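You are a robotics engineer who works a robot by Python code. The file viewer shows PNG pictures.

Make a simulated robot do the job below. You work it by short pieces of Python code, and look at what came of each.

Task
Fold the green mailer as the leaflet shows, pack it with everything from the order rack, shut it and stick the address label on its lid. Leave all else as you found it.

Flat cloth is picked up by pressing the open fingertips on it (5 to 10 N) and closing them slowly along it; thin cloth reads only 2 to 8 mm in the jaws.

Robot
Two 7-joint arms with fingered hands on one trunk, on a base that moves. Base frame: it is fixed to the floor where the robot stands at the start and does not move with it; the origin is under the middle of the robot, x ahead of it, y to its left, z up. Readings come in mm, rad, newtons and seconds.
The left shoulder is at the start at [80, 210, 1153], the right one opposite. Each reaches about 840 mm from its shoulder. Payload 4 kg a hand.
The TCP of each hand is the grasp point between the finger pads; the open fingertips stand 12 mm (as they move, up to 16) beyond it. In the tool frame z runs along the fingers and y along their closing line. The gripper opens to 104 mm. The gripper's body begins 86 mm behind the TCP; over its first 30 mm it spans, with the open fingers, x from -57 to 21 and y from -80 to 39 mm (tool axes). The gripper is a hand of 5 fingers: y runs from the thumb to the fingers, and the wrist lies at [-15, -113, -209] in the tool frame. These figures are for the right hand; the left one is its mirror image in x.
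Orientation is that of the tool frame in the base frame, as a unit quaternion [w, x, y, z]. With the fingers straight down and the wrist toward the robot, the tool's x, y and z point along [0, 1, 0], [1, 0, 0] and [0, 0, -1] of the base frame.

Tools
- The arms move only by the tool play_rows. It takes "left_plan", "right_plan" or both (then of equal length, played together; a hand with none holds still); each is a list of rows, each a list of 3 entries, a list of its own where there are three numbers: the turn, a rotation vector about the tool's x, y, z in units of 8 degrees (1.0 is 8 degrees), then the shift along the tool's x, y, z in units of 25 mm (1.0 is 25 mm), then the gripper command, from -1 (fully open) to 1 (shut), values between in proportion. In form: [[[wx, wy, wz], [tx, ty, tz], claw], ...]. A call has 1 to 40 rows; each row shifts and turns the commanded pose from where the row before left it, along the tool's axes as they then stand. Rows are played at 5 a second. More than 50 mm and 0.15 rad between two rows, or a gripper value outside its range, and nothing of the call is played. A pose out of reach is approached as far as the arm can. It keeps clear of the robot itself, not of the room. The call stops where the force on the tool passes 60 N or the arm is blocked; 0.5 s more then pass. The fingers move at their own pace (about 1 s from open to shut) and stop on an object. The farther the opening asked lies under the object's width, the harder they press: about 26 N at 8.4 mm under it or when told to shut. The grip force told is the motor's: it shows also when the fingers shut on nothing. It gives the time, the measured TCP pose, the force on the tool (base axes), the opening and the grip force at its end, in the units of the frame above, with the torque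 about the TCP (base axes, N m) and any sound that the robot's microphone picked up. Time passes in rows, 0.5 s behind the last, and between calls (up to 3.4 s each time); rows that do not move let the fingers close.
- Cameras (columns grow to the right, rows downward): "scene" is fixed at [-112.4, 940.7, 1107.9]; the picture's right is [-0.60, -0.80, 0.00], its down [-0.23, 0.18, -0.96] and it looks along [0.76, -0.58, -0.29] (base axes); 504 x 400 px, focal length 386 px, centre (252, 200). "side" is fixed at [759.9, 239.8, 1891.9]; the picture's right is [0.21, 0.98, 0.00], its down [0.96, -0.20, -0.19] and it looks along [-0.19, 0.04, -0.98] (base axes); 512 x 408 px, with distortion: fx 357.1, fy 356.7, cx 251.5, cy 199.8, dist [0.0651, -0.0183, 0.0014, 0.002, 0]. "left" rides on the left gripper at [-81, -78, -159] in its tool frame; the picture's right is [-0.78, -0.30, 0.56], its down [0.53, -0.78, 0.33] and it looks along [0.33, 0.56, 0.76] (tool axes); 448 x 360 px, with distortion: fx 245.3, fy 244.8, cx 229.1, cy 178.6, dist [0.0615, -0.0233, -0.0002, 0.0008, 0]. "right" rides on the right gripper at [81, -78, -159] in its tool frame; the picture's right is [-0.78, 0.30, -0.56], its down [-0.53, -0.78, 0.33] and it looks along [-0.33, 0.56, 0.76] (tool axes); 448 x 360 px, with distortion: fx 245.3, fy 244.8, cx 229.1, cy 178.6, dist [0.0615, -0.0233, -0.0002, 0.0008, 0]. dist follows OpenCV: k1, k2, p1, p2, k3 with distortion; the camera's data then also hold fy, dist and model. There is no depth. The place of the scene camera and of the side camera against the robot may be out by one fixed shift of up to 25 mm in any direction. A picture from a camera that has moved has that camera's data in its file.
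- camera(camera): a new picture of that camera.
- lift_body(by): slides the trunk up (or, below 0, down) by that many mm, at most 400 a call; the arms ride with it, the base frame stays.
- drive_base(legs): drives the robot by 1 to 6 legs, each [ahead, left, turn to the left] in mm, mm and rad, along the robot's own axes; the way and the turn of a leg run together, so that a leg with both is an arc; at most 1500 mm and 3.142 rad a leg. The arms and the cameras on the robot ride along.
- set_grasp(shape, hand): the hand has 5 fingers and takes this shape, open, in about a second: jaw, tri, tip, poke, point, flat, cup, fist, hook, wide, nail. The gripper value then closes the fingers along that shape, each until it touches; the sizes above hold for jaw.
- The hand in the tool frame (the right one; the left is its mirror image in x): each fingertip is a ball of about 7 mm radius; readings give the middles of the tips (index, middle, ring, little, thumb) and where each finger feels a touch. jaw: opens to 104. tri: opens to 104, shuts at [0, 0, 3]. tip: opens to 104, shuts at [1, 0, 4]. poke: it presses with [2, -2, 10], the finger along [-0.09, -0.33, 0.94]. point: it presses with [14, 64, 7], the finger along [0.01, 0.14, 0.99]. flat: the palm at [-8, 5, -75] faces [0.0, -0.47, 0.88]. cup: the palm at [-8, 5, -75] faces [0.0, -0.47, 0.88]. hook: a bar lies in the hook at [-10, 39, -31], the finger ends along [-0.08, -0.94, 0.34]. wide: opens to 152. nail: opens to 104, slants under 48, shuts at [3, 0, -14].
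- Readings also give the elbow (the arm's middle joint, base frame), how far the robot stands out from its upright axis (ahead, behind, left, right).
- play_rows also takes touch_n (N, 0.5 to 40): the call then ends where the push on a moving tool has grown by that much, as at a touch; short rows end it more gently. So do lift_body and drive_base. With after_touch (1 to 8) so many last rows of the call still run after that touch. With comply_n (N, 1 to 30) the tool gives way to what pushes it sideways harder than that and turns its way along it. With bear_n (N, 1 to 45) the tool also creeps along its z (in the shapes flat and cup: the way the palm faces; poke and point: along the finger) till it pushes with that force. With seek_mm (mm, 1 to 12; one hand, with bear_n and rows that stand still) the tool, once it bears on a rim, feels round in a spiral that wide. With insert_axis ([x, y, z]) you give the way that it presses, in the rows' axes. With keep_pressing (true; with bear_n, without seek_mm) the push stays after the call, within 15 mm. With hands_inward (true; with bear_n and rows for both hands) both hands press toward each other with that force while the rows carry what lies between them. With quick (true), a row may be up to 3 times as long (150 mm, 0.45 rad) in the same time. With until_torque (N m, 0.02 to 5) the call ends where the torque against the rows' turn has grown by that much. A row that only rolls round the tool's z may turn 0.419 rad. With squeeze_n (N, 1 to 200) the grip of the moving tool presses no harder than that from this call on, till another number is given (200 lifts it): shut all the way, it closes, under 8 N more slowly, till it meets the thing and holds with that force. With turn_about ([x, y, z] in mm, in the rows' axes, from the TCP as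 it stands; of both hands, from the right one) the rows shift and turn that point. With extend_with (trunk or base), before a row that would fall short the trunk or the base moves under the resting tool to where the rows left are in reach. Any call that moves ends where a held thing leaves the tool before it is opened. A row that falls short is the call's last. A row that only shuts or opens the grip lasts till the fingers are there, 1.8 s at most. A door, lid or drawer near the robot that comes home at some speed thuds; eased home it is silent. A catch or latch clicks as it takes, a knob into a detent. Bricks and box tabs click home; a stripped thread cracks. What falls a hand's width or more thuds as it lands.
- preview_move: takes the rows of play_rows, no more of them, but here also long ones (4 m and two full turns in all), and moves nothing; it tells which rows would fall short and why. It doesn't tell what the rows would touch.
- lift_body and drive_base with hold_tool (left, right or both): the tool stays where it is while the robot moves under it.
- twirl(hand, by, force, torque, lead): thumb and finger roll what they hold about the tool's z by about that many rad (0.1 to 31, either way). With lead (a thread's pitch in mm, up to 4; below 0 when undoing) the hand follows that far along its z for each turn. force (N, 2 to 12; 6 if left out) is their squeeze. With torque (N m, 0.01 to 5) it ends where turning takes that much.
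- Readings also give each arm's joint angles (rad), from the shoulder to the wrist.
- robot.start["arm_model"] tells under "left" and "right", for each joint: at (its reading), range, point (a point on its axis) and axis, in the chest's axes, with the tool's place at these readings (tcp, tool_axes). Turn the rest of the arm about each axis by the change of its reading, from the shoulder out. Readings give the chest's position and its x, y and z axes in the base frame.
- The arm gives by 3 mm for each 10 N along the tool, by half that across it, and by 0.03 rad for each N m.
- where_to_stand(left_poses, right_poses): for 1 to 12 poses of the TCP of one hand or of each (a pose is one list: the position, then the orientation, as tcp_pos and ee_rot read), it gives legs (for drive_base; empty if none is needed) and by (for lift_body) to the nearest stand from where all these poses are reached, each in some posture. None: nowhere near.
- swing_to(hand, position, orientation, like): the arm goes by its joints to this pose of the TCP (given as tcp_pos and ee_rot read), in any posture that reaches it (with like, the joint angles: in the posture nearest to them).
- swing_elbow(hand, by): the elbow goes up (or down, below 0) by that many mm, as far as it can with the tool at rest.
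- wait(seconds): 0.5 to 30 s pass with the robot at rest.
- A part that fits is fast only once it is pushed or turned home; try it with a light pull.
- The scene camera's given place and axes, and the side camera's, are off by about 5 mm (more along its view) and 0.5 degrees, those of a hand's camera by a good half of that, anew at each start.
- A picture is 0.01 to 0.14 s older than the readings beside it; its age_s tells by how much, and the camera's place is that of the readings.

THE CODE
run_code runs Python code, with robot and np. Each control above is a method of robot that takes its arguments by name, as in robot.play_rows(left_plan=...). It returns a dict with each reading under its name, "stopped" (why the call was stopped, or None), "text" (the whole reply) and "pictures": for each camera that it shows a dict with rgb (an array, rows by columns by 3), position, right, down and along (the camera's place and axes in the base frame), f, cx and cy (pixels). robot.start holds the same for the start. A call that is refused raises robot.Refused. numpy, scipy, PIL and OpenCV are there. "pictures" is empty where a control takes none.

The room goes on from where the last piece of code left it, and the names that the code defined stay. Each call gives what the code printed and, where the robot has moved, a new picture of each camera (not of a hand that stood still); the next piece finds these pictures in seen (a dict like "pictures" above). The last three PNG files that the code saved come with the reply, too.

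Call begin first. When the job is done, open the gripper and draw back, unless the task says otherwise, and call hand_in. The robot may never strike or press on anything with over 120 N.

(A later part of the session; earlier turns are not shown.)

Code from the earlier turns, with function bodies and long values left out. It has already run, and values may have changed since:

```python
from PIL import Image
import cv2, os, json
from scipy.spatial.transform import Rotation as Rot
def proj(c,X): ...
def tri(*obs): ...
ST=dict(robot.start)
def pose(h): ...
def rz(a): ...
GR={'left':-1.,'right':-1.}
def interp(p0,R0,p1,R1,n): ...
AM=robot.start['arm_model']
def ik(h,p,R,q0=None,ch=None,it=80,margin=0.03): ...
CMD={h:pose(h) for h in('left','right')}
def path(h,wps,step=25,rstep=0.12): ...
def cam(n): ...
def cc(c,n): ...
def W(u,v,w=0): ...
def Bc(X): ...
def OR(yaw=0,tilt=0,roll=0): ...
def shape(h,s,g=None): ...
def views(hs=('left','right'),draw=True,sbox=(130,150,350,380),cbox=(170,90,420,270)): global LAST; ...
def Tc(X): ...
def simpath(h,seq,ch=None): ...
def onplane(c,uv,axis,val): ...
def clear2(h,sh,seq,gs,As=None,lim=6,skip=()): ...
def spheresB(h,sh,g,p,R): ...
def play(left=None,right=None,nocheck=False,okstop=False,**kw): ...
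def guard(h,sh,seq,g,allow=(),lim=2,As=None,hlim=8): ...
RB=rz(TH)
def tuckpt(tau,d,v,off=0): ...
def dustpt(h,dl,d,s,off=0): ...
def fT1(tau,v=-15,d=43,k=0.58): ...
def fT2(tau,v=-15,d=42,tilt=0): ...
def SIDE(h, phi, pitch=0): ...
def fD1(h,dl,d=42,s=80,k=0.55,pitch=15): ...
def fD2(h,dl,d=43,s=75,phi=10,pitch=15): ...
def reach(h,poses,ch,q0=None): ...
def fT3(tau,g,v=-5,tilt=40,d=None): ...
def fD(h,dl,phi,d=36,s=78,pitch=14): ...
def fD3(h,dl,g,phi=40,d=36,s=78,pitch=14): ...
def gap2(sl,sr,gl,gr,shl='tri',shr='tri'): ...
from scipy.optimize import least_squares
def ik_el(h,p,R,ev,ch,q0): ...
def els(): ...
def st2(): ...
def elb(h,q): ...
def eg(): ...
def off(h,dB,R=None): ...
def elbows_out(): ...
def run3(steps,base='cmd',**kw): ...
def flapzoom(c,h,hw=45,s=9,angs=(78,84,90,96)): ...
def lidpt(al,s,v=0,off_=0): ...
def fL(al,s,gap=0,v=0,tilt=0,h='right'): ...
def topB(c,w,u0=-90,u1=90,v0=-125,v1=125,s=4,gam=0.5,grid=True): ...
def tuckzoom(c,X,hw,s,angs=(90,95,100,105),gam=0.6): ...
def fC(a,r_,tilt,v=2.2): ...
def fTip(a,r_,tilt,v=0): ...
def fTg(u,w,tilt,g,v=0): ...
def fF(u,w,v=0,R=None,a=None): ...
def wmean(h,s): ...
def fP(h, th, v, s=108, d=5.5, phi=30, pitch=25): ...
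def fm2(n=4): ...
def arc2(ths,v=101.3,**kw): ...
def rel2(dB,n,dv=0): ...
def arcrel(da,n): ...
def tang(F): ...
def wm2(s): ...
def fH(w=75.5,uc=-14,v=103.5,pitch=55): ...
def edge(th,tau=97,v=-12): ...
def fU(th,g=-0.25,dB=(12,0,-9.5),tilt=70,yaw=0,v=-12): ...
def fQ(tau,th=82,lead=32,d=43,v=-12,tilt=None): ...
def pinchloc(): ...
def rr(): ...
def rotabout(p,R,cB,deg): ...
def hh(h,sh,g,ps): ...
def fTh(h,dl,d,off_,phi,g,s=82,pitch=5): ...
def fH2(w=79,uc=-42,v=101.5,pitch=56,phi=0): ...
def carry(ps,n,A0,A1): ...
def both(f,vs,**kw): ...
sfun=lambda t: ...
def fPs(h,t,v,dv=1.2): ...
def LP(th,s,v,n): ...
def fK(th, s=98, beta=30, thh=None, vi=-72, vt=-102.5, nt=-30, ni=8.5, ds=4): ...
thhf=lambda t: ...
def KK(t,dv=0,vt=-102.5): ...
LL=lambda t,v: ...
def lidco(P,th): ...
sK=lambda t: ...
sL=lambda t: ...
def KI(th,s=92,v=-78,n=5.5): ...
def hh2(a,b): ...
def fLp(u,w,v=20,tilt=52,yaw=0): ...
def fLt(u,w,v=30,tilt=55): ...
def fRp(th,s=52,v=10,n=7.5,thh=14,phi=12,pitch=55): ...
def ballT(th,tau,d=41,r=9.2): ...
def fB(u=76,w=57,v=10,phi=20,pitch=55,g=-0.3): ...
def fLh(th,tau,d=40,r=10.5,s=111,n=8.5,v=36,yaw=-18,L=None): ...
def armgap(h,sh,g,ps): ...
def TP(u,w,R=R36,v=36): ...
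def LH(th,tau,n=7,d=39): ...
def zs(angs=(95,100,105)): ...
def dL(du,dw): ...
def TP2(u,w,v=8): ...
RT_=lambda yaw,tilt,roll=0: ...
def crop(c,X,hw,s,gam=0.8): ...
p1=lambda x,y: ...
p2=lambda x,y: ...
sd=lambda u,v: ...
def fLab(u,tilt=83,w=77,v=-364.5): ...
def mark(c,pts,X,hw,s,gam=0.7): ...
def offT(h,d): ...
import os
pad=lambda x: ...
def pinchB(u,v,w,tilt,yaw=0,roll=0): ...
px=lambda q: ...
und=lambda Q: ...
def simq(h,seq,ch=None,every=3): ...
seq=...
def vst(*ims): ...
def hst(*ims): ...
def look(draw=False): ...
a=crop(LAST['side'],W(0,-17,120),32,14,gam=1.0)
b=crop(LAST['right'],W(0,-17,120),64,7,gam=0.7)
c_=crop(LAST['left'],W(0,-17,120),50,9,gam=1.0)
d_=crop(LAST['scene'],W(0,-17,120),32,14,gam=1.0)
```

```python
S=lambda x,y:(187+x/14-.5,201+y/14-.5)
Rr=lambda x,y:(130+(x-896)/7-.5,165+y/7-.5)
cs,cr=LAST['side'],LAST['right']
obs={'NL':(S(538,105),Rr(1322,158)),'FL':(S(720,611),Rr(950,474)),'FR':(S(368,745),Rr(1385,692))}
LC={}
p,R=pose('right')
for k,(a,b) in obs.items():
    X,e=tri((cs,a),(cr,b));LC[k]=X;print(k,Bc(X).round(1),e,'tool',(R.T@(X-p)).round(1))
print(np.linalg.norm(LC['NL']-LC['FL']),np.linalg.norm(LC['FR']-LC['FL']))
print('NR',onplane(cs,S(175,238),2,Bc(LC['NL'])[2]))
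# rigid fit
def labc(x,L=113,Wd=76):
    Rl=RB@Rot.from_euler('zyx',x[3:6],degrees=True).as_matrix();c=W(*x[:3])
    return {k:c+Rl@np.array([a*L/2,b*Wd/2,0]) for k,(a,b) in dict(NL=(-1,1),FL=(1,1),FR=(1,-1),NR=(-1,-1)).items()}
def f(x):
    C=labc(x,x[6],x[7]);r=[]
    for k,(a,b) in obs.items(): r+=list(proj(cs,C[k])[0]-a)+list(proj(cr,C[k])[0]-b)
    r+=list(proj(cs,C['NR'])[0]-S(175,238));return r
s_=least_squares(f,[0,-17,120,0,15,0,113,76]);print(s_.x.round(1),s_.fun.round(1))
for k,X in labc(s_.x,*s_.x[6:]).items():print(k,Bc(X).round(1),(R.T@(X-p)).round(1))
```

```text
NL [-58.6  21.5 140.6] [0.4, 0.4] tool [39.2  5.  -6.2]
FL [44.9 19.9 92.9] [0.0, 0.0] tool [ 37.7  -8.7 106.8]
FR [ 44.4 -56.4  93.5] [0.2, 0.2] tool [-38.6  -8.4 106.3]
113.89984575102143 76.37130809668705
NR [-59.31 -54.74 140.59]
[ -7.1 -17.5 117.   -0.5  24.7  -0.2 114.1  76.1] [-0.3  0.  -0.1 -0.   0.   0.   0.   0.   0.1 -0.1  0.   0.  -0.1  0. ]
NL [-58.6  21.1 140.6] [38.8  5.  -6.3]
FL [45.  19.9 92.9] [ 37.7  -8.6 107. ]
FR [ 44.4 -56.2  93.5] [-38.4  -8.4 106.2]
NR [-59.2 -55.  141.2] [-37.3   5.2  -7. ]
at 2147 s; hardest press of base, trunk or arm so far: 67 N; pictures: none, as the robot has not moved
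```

```python
LT={k:R.T@(X-p) for k,X in labc(s_.x,*s_.x[6:]).items()}
def labpose(uf,vc,wf,tilt,yaw=0.5,roll=0):
    R=OR(yaw,tilt,roll);m=(LT['FL']+LT['FR'])/2;return (W(uf,vc,wf)-R@m,R)
for tl in (76,79,82,85):
    ps=labpose(58,-17.5,66,tl);n,X,r=spheresB('right','tri',1,*ps)
    over=(X[:,0]+r>-70)
    low=[(nn,x.round(0).tolist(),rr_) for nn,x,rr_ in zip(n,X,r) if 'thumb' in nn or nn.startswith('t')]
    print(tl,Bc(ps[0]).round(1),[Bc(ps[0]+ps[1]@LT[k]).round(1).tolist() for k in ('NL','NR','FL','FR')],clear2('right','tri',[ps],[1],None,lim=25),simpath('right',path('right',[ps]))[::3])
print(low)
def pokeB(u,v,w,yaw,tilt):
    R=OR(yaw,tilt);return (W(u,v,w)-R@[-2,-2,10],R)
for yw in (-30,-45,-60,-75):
  for tl in (30,45):
    ps=pokeB(49,-17.5,70,yw,tl);sq=path('left',[pokeB(20,100,170,yw,tl),pokeB(49,-17.5,110,yw,tl),ps])
    print(yw,tl,simpath('left',sq),hh2(('poke',-1,*ps),('tri',1,*labpose(58,-17.5,66,79))),clear2('left','poke',[ps],[-1],None,lim=25))
```

```text
76 [-43.4 -18.  100.1] [[-48.6, 20.8, 106.4], [-48.6, -55.4, 106.8], [58.0, 20.6, 65.8], [58.0, -55.6, 66.2]] {('thumbbase', 'front'): (24.6, 0), ('thumb', 'front'): (13.3, 0), ('thumbtip', 'front'): (14.3, 0), ('thumb', 'lid'): (13.9, 0), ('thumbtip', 'lid'): (14.9, 0), ('thumb', 'tuck'): (14.9, 0), ('thumbtip', 'tuck'): (15.9, 0)} (np.float64(-0.4122088365923481), array([-0.53,  0.38,  0.04,  1.68, -1.48, -0.41,  1.27]))
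79 [-45.  -18.   94.7] [[-50.6, 20.7, 100.8], [-50.6, -55.4, 101.2], [58.0, 20.6, 65.8], [58.0, -55.6, 66.2]] {('thumbbase', 'front'): (21.4, 0), ('thumb', 'front'): (7.0, 0), ('thumbtip', 'front'): (8.0, 0), ('thumb', 'lid'): (7.7, 0), ('thumbtip', 'lid'): (8.7, 0), ('thumb', 'tuck'): (8.6, 0), ('thumbtip', 'tuck'): (9.6, 0)} (np.float64(-0.4084149175535239), array([-0.52,  0.36,  0.02,  1.64, -1.74, -0.41,  1.53]))
82 [-46.4 -18.1  89.3] [[-52.2, 20.7, 95.1], [-52.3, -55.4, 95.4], [58.0, 20.6, 65.9], [58.0, -55.6, 66.1]] {('thumbbase', 'front'): (19.4, 0), ('thumb', 'front'): (0.6, 0), ('thumbtip', 'front'): (1.6, 0), ('tip0', 'lid'): (23.2, 0), ('tip1', 'lid'): (23.2, 0), ('thumb', 'lid'): (1.4, 0), ('thumbtip', 'lid'): (2.4, 0), ('thumbbase', 'tuck'): (24.5, 0), ('thumb', 'tuck'): (2.3, 0), ('thumbtip', 'tuck'): (3.3, 0)} (np.float64(-0.42020119228444147), array([-0.47,  0.34, -0.03,  1.6 , -1.96, -0.44,  1.78]))
85 [-47.5 -18.1  83.8] [[-53.6, 20.7, 89.3], [-53.7, -55.4, 89.6], [58.0, 20.6, 65.9], [58.0, -55.6, 66.1]] {('f2', 'front'): (21.5, 0), ('thumbbase', 'front'): (19.1, 0), ('thumb', 'front'): (-5.7, 0), ('thumbtip', 'front'): (-4.7, 0), ('tip0', 'lid'): (18.0, 0), ('tip1', 'lid'): (18.0, 0), ('thumbbase', 'lid'): (24.9, 0), ('thumb', 'lid'): (-4.5, 0), ('thumbtip', 'lid'): (-3.5, 0), ('tip0', 'tuck'): (24.1, 0), ('tip1', 'tuck'): (24.2, 0), ('thumbbase', 'tuck'): (23.9, 0), ('thumb', 'tuck'): (-4.0, 0), ('thumbtip', 'tuck'): (-3.0, 0), ('cuff', 'table'): (23.2, 0)} (np.float64(-0.41994945671758005), array([-0.41,  0.33, -0.11,  1.56, -2.14, -0.5 ,  1.97]))
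[('tip0', [-53.0, -9.0, 106.0], np.float64(7.0)), ('tip0', [-48.0, -9.0, 98.0], np.float64(7.0)), ('tip0', [-43.0, -9.0, 90.0], np.float64(7.0)), ('tip1', [-53.0, -27.0, 106.0], np.float64(7.0)), ('tip1', [-48.0, -27.0, 98.0], np.float64(7.0)), ('tip1', [-43.0, -27.0, 90.0], np.float64(7.0)), ('thumbbase', [-137.0, -14.0, 67.0], np.float64(14.0)), ('thumbbase', [-118.0, -15.0, 65.0], np.float64(13.5)), ('thumbbase', [-99.0, -16.0, 63.0], np.float64(13.0)), ('thumb', [-99.0, -16.0, 63.0], np.float64(11.0)), ('thumb', [-82.0, -16.0, 66.0], np.float64(10.0)), ('thumb', [-64.0, -17.0, 69.0], np.float64(9.0)), ('thumbtip', [-64.0, -17.0, 69.0], np.float64(8.0)), ('thumbtip', [-54.0, -18.0, 73.0], np.float64(7.5)), ('thumbtip', [-45.0, -18.0, 77.0], np.float64(7.0))]
-30 30 (np.float64(-1.0824463080600653), np.float64(0.45898264819197676), np.float64(0.03474177623488641), array([-0.12,  1.05, -0.21,  1.22,  0.35, -1.08, -0.1 ])) (4.0, 'cam', 'palm') {('f0', 'back'): (24.5, 0), ('tip0', 'back'): (13.9, 0), ('f0', 'lid'): (18.1, 0), ('tip0', 'lid'): (3.8, 0), ('thumb', 'lid'): (16.8, 0), ('thumbtip', 'lid'): (17.8, 0)}
-30 45 (np.float64(-0.7843349730373652), np.float64(0.512119075936093), np.float64(0.028890339796145335), array([-0.13,  0.84, -0.15,  1.36,  0.39, -0.78, -0.2 ])) (-16.9, 'cam', 'palm') {('tip0', 'back'): (14.9, 0), ('f0', 'lid'): (16.8, 0), ('tip0', 'lid'): (3.2, 0), ('thumbbase', 'lid'): (8.3, 0), ('thumb', 'lid'): (7.8, 0), ('thumbtip', 'lid'): (8.8, 0)}
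-45 30 (np.float64(-1.1247361690024493), np.float64(0.4615257161132198), np.float64(0.10682730515416712), array([-0.07,  1.11, -0.15,  1.08,  0.7 , -1.12, -0.48])) (23.0, 'cam', 'palm') {('f0', 'back'): (24.4, 0), ('tip0', 'back'): (13.8, 0), ('f0', 'lid'): (18.1, 0), ('tip0', 'lid'): (3.8, 0), ('thumb', 'lid'): (16.8, 0), ('thumbtip', 'lid'): (17.8, 0)}
-45 45 (np.float64(-0.9036261576685627), np.float64(0.5130487113909488), np.float64(0.11372251733185076), array([-0.07,  0.92, -0.07,  1.21,  0.87, -0.9 , -0.66])) (23.0, 'cam', 'palm') {('tip0', 'back'): (14.5, 0), ('f0', 'lid'): (16.8, 0), ('tip0', 'lid'): (3.2, 0), ('thumbbase', 'lid'): (8.2, 0), ('thumb', 'lid'): (7.7, 0), ('thumbtip', 'lid'): (8.7, 0)}
-60 30 (np.float64(-1.2319666811646224), np.float64(0.4629665451310805), np.float64(0.15148715803545387), array([-0.03,  1.23, -0.09,  0.81,  0.97, -1.23, -0.83])) (52.6, 'thumbbase', 'tip0') {('f0', 'back'): (24.2, 0), ('tip0', 'back'): (13.6, 0), ('f0', 'lid'): (18.1, 0), ('tip0', 'lid'): (3.8, 0), ('thumb', 'lid'): (16.7, 0), ('thumbtip', 'lid'): (17.7, 0)}
-60 45 (np.float64(-1.1098658939219812), np.float64(0.5122627653291139), np.float64(0.112810218397819), array([-0.03,  1.06, -0.  ,  0.93,  1.17, -1.11, -1.01])) (54.8, 'thumbbase', 'tip0') {('f0', 'back'): (24.8, 0), ('tip0', 'back'): (13.9, 0), ('f0', 'lid'): (16.8, 0), ('tip0', 'lid'): (3.1, 0), ('thumbbase', 'lid'): (8.0, 0), ('thumb', 'lid'): (7.7, 0), ('thumbtip', 'lid'): (8.7, 0)}
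-75 30 (np.float64(-1.3569805313876078), np.float64(0.2801918227116495), np.float64(0.2327794754557613), array([-0.02,  1.46, -0.06,  0.34,  1.16, -1.36, -1.22])) (65.1, 'thumb', 'tip0') {('f0', 'back'): (24.0, 0), ('tip0', 'back'): (13.2, 0), ('f0', 'lid'): (18.1, 0), ('tip0', 'lid'): (3.8, 0), ('thumb', 'lid'): (16.7, 0), ('thumbtip', 'lid'): (17.7, 0)}
-75 45 (np.float64(-1.3269990746469722), np.float64(0.41719309076829764), np.float64(0.11759383359660706), array([ 0.  ,  1.31,  0.04,  0.45,  1.34, -1.33, -1.34])) (65.9, 'thumbtip', 'tip0') {('f0', 'back'): (23.7, 0), ('tip0', 'back'): (13.2, 0), ('thumb', 'back'): (23.9, 0), ('thumbtip', 'back'): (24.9, 0), ('f0', 'lid'): (16.8, 0), ('tip0', 'lid'): (3.1, 0), ('thumbbase', 'lid'): (7.9, 0), ('thumb', 'lid'): (7.6, 0), ('thumbtip', 'lid'): (8.6, 0)}
at 2147 s; hardest press of base, trunk or arm so far: 67 N; pictures: none, as the robot has not moved
```

```python
seq=path('left',[pokeB(-5,100,165,-58,30)],step=15,rstep=0.06)
guard('left','tri',seq,GR['left']); guard('left','jaw',seq[-1:],-1)
play(left=seq)
shape('left','jaw'); shape('left','poke')
print(ST['left_fingertips']); st2(); eg(); print(Tc(np.array(ST['left_elbow'])))
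look()
```

```text
clear left {}
  hands (87.1, 'tip0', 'f0', 6)
clear left {}
  hands (92.0, 'tip0', 'f0', 0)
t=2149.2 stop=None
 left p=[615.6, 304.8, 908.7] F=[0.2, 0.3, 0.1] T=[0.0, -0.02, 0.04] w=40.8 ff=0.2
  right_touch: [[9.3, 2.2, 2.6], [-7.9, 1.4, 3.1], None, None, [0.8, 1.0, 3.3]]
  left joints allow a turn about the tool's z of: [0.873, -2.967]
  hardest press of base, trunk or arm so far: 67 N
  stops so far: 6, the hardest at 64 N
  err left [ 0.76  0.33 -0.36] [ 0.19  0.37 -0.37]
[[-1.8, 4.7, 4.1], [9.3, -4.1, -44.3], [24.5, -7.5, -50.2], [38.2, -8.9, -57.0], [-11.2, -0.2, -38.0]]
left [ -4.3 104.3 174. ] [[-2.6, 98.2, 172.8], [-9.7, 131.0, 210.4], [-23.8, 114.7, 206.9]] F [-0.8  0.7 -0.6] None
right [-54.1 -17.7 134.4] [[-48.1, -9.0, 139.2], [-49.3, -25.1, 140.1], [-53.2, -17.0, 130.9]] F [ 0.3 -0.  -0.1] [[9.2, 2.5, 2.7], [-7.9, 1.9, 2.4], None, None, [1.7, 0.6, 3.0]]
elbows [[355.0, 258.0, -98.0], [174.0, -151.0, -276.0]] j6 -1.59 -0.546
 elbow gap 481.0
[-334.45  233.4    69.9 ]
at 2152 s; hardest press of base, trunk or arm so far: 67 N; pictures: scene, left, side, a.png
```

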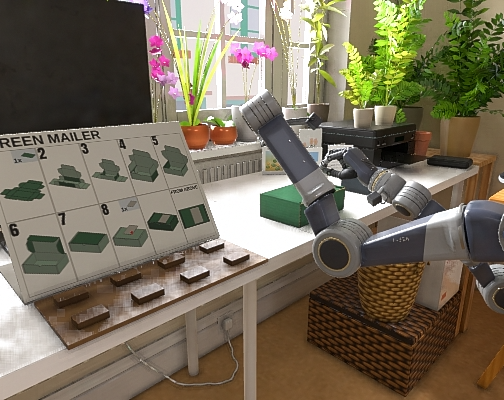

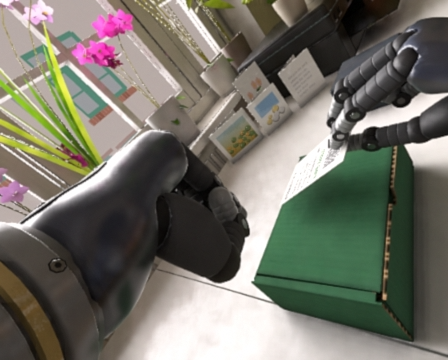

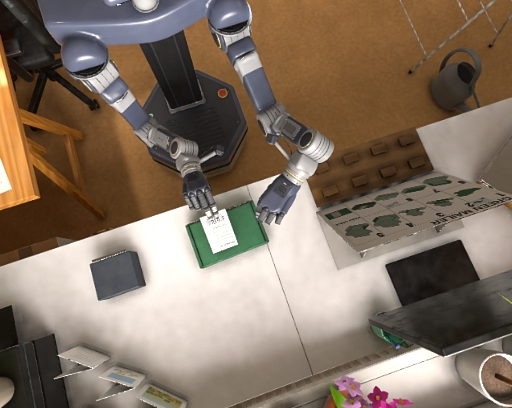

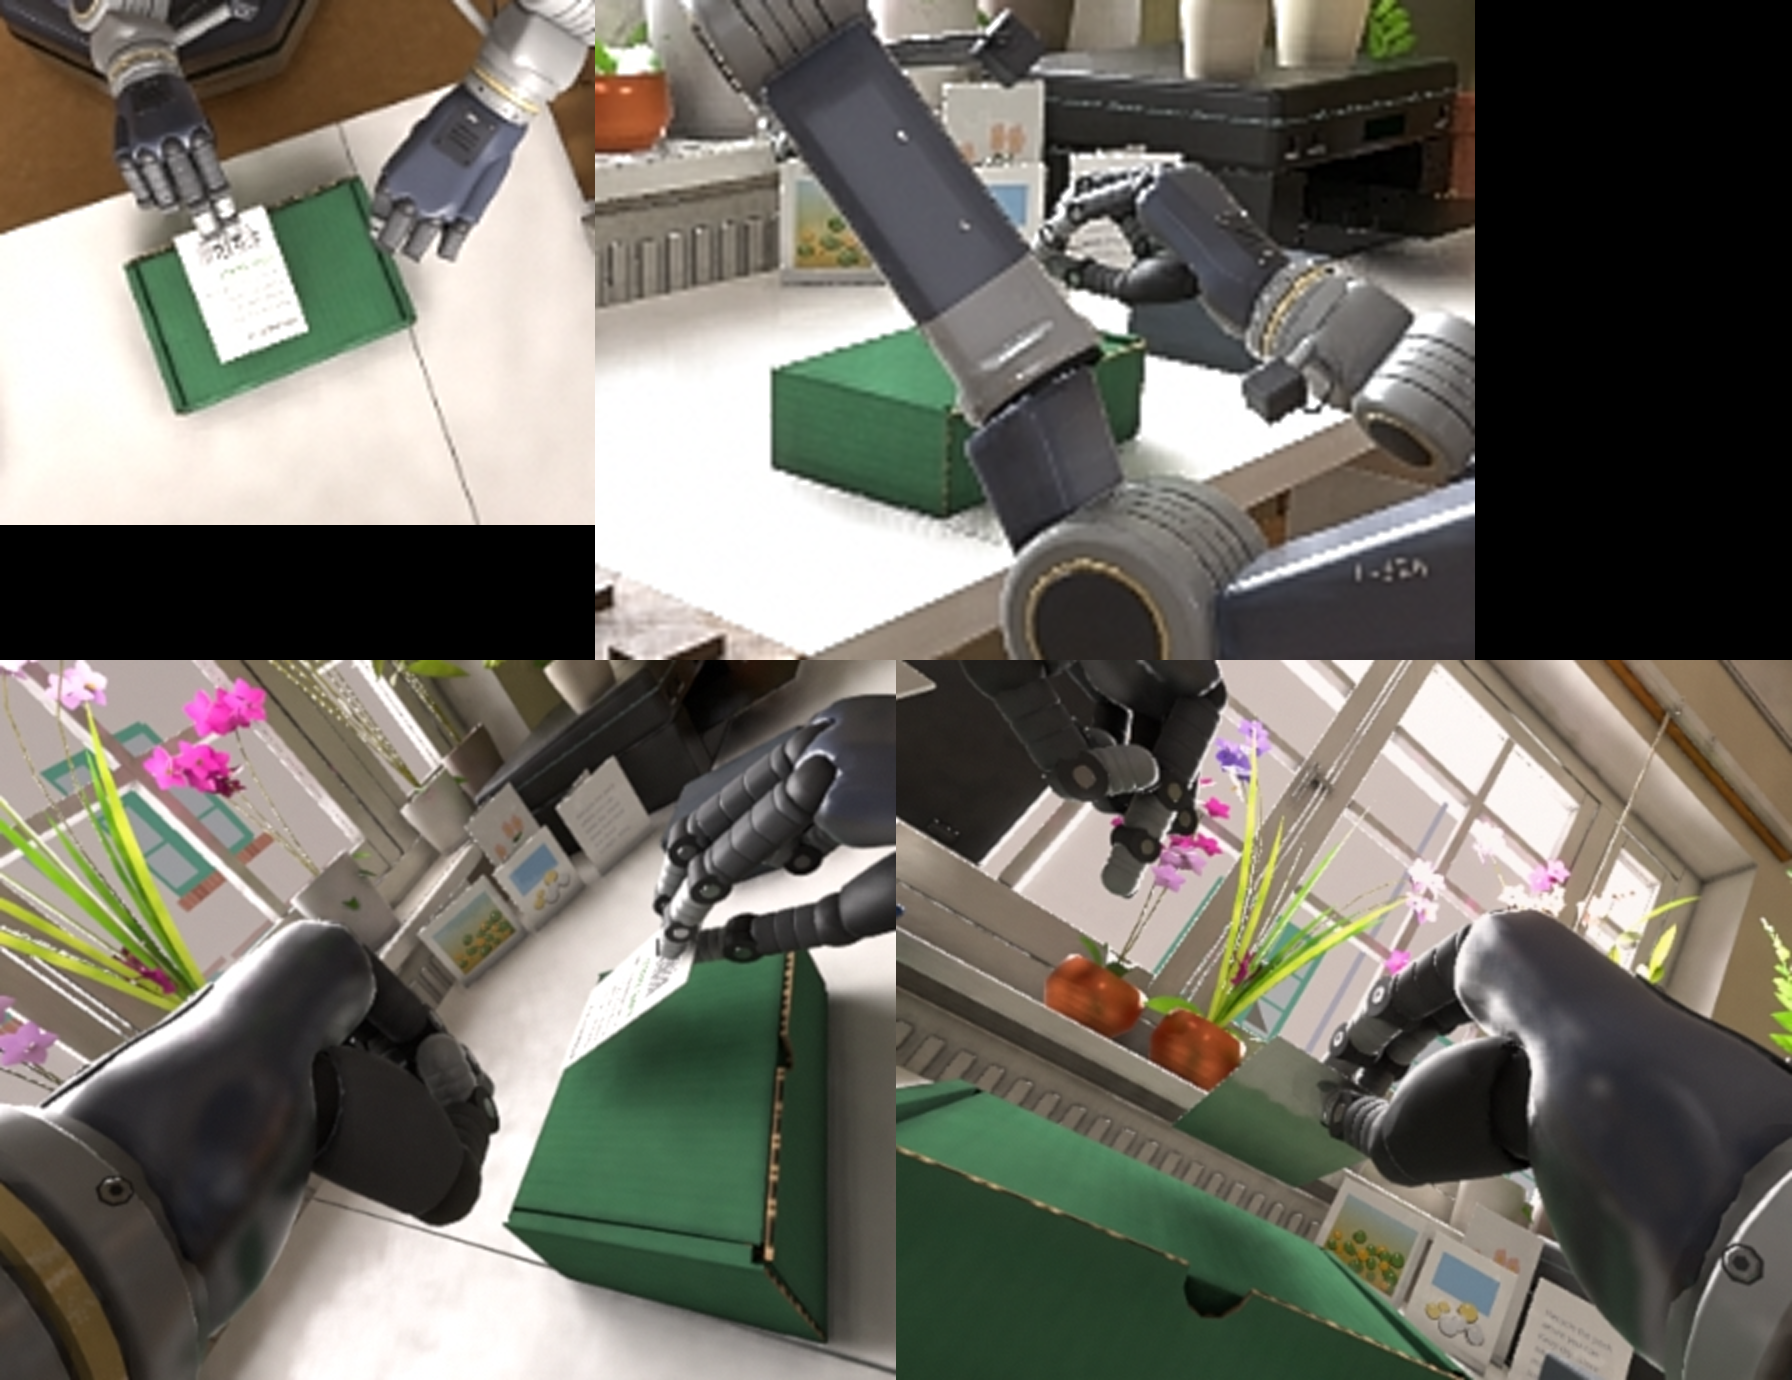

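```python
seq=path('right',[labpose(58,-17.5,85,79),labpose(58,-17.5,72,79)],step=5,rstep=0.02)
guard('right','tri',seq,1)
play(right=seq)
def labshow():
    global LAST
    LAST={n:cc(cam(n),n) for n in('side','left','right')}
    p,R=pose('right');pts=[p+R@LT[k] for k in LT];print([Bc(x).round(1).tolist() for x in pts])
    Image.fromarray(vst(hst(topB(LAST['side'],68,s=4,gam=1),topB(LAST['left'],66,s=4,gam=0.7)),hst(mark(LAST['left'],pts,W(0,-17,80),100,5),mark(LAST['right'],pts,W(0,-17,80),100,5)))).save('a.png')
labshow()
```

```text
clear right {}
  hands (107.1, 'f0', 'tip0', 0)
t=2154.2 stop=None
 right p=[596.1, 178.5, 835.1] F=[-0.1, 1.0, -0.6] T=[-0.02, 0.0, 0.0] w=1.0 ff=12.6
  right_touch: [[9.1, 2.1, 2.9], [-9.2, 2.1, 2.8], None, None, [1.8, 1.0, 3.1]]
  right joints allow a turn about the tool's z of: [4.189, -0.175]
  hardest press of base, trunk or arm so far: 67 N
  stops so far: 6, the hardest at 64 N
  err right [ 1.13  0.75 -0.03] [-0.04  0.34  0.33]
[[-49.5, 21.3, 106.9], [58.8, 21.7, 71.2], [59.3, -54.4, 71.5], [-49.1, -54.9, 107.2]]
at 2154 s; hardest press of base, trunk or arm so far: 67 N; pictures: scene, right, side, a.png
```

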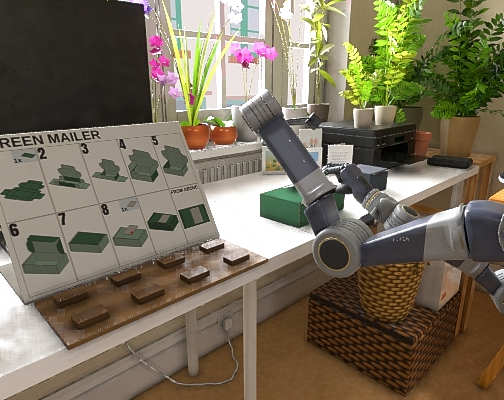

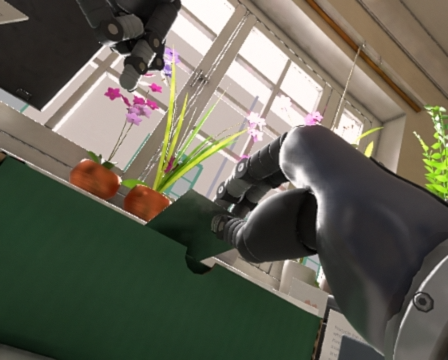

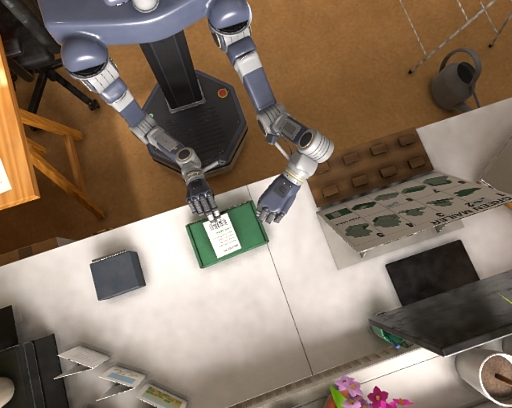

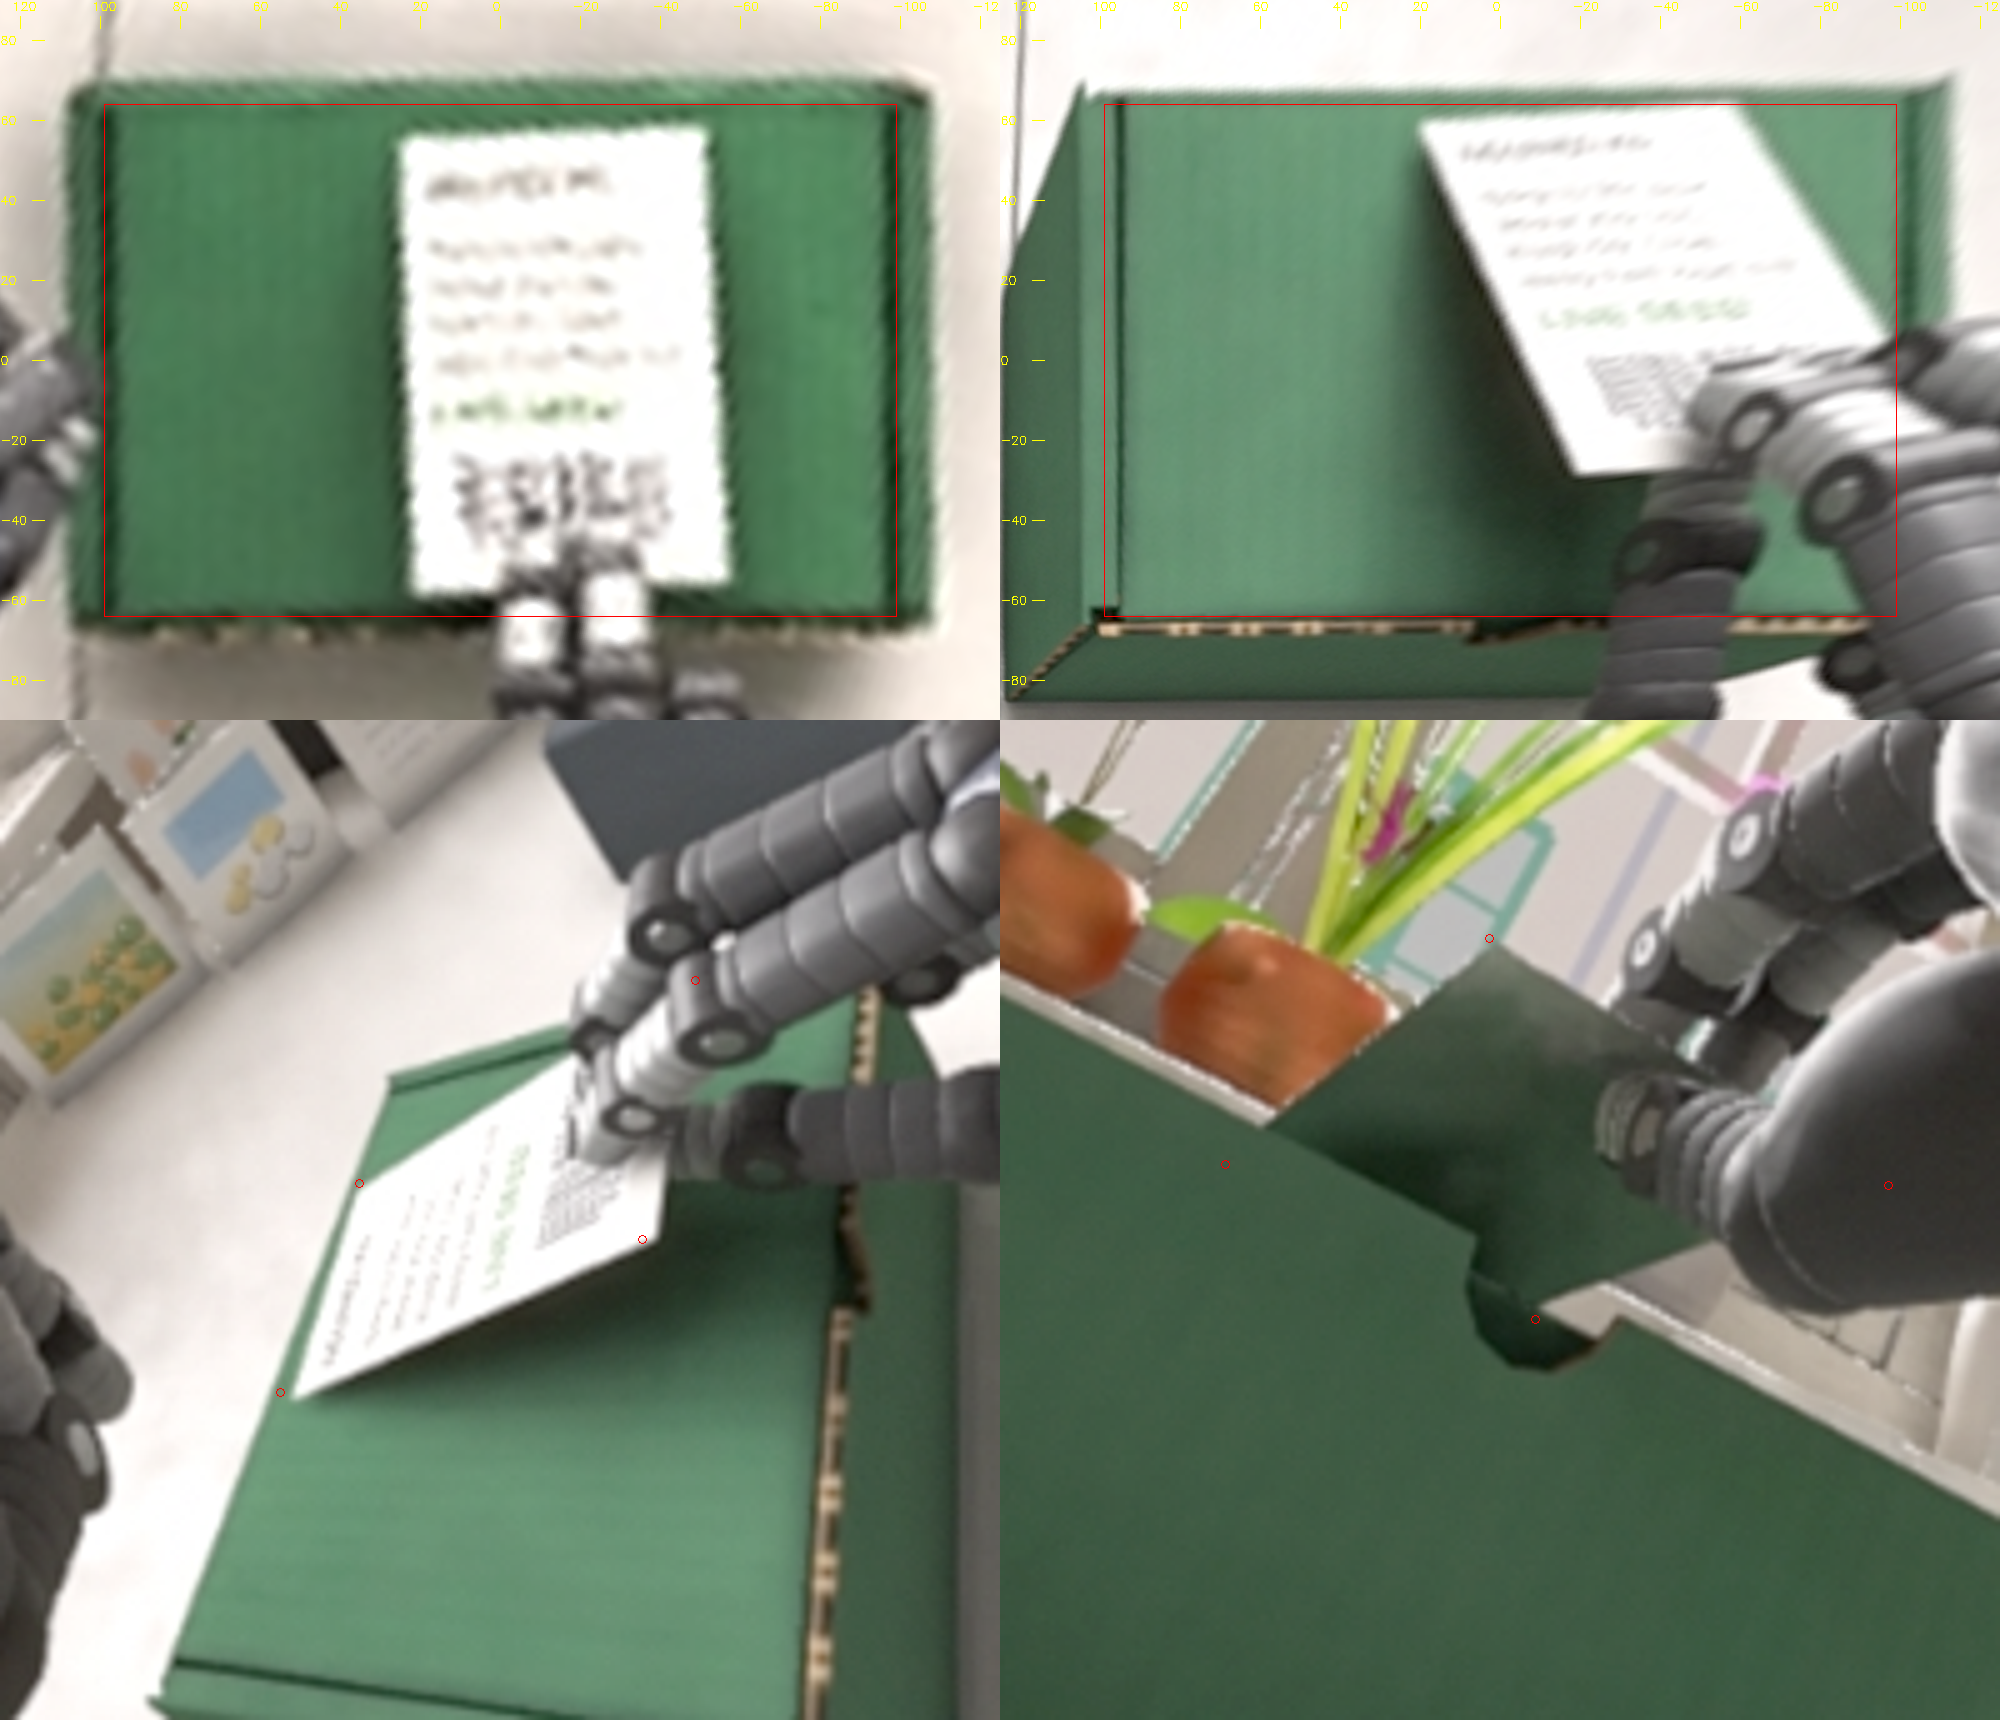

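```python
def labmeas(c,w,urange=(-35,35),vrange=(-45,10)):
    s=4;im=topB(c,w,s=s,gam=1,grid=False).astype(float);Rch=im[...,0]
    U=lambda i:90-i/s;V=lambda j:125-j/s;I=lambda u:int((90-u)*s);J=lambda v:int((125-v)*s)
    def cross(pr,x):  # strongest gradient, subpixel
        g=np.abs(np.gradient(cv2.GaussianBlur(pr.reshape(-1,1),(1,0),1e-3,sigmaY=3).ravel()));k=g.argmax();lo=max(0,k-6);hi=k+7
        return (g[lo:hi]**2@x[lo:hi])/(g[lo:hi]**2).sum()
    out={}
    for nm,(a,b),rng,axis in (('lab_left',(32,10),urange,'v'),('lab_right',(-45,-68),urange,'v'),('lab_far',(64,48),vrange,'u'),('lab_near',(-50,-63),(8,16),'u'),('box_left',(115,101),(25,55),'v'),('box_right',(-102,-116),(-50,50),'v'),('box_far',(78,65),(-90,90),'u')):
        pts=[]
        for t in np.arange(rng[0],rng[1]+.1,1.0):
            if axis=='v': jj=np.arange(J(a),J(b));pts.append((t,cross(Rch[I(t),jj],V(jj))))
            else: ii=np.arange(I(a),I(b));pts.append((t,cross(Rch[ii,J(t)],U(ii))))
        pts=np.array(pts);k=np.polyfit(pts[:,0],pts[:,1],1);out[nm]=(round(pts[:,1].mean(),1),round(np.degrees(k[0])*(1 if axis=='v' else -1),1))
    return {k:(float(a),float(b)) for k,(a,b) in out.items()}
print(labmeas(LAST['side'],68))
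p,R=pose('right');m=(LT['FL']+LT['FR'])/2;Fm=p+R@m
R2=rz(-1.7)@R;p2=Fm+RB@[0.8,-4.5,-2]-R2@m
play(right=interp(p,R,p2,R2,5))
labshow();print(labmeas(LAST['side'],68))
```

```text
{'lab_left': (23.5, 1.7), 'lab_right': (-54.1, 3.2), 'lab_far': (57.3, 2.4), 'lab_near': (-58.1, -0.0), 'box_left': (108.6, 1.2), 'box_right': (-108.1, 0.3), 'box_far': (70.3, 0.2)}
t=2155.5 stop=None
 right p=[596.9, 176.8, 833.6] F=[0.2, 0.2, -0.3] T=[-0.02, -0.02, 0.01] w=1.0 ff=12.1
  right_touch: [[8.8, 1.0, 3.3], [-9.5, 1.7, 2.6], None, None, [2.3, 0.8, 2.8]]
  right joints allow a turn about the tool's z of: [4.014, -0.175]
  hardest press of base, trunk or arm so far: 67 N
  stops so far: 6, the hardest at 64 N
  err right [-0.23 -0.4   0.5 ] [ 0.08 -0.23 -0.03]
[[-47.8, 19.6, 105.4], [60.6, 16.8, 70.2], [58.7, -59.3, 70.4], [-49.7, -56.5, 105.6]]
{'lab_left': (20.4, 0.5), 'lab_right': (-57.1, 1.9), 'lab_far': (58.0, 0.7), 'lab_near': (-57.1, 4.0), 'box_left': (108.6, 1.3), 'box_right': (-108.1, 0.3), 'box_far': (70.3, 0.2)}
at 2156 s; hardest press of base, trunk or arm so far: 67 N; pictures: scene, side, a.png
```

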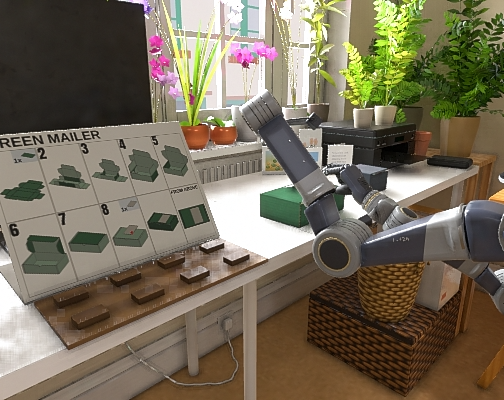

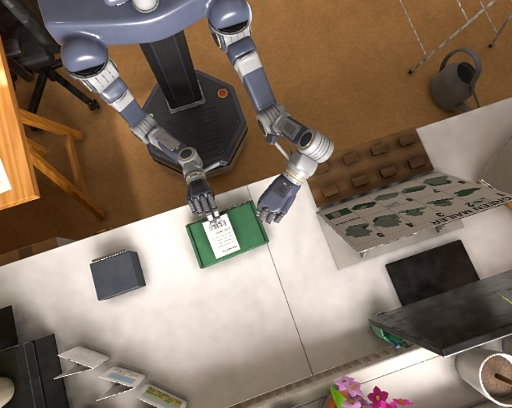

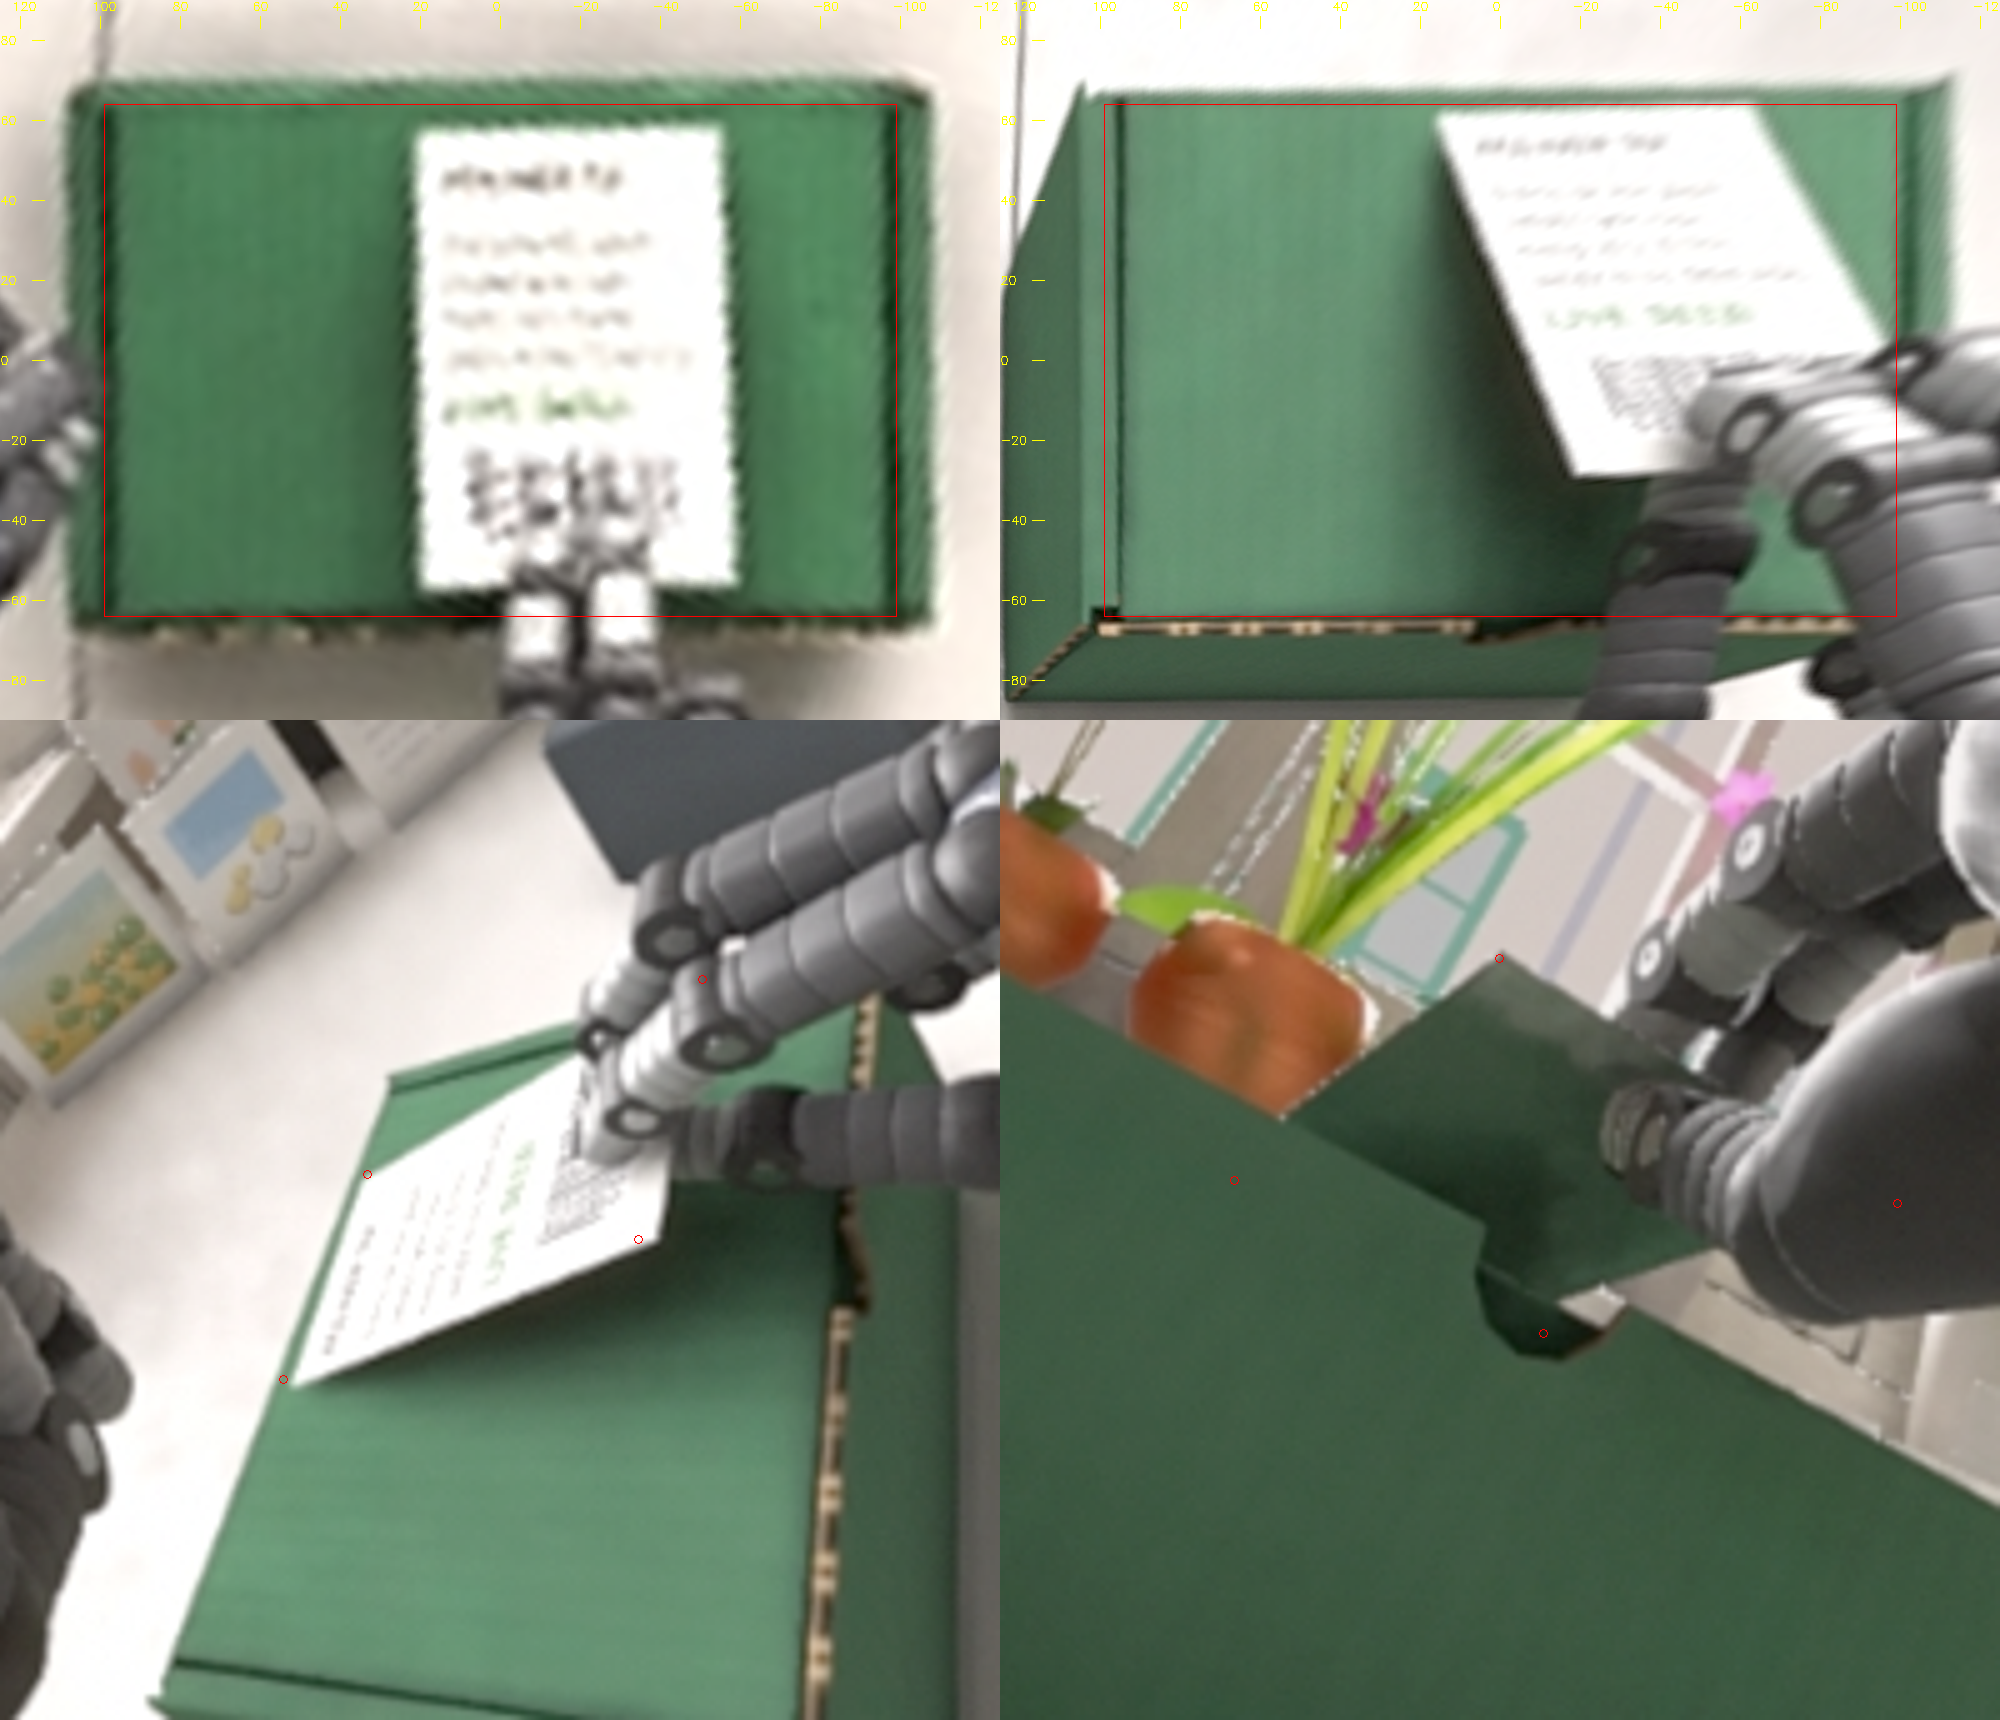

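```python
p,R=CMD['right']
play(right=interp(p,R,p+[0,0,-5],R,5),base='cmd')
labshow();print(labmeas(LAST['side'],68))
print(wmean('right',1.0))
```

```text
t=2156.7 stop=None
 right p=[596.2, 176.6, 828.7] F=[0.4, -0.4, 0.0] T=[-0.01, -0.03, 0.01] w=1.0 ff=12.4
  right_touch: [[9.3, 0.0, 3.0], [-8.1, 1.7, 2.6], None, None, [1.8, 0.3, 1.7]]
  right joints allow a turn about the tool's z of: [4.189, -0.175]
  hardest press of base, trunk or arm so far: 67 N
  stops so far: 6, the hardest at 64 N
  err right [-0.93 -0.6   0.6 ] [ 0.18 -0.23 -0.16]
[[-48.5, 19.5, 100.5], [60.0, 16.5, 65.3], [57.9, -59.5, 65.5], [-50.5, -56.6, 100.6]]
{'lab_left': (20.2, 0.2), 'lab_right': (-57.1, 1.5), 'lab_far': (59.4, 0.7), 'lab_near': (-56.3, 1.3), 'box_left': (108.6, 1.2), 'box_right': (-108.1, 0.4), 'box_far': (70.3, 0.2)}
[-0.05 -0.04  0.28]
at 2158 s; hardest press of base, trunk or arm so far: 67 N; pictures: scene, right, side, a.png
```

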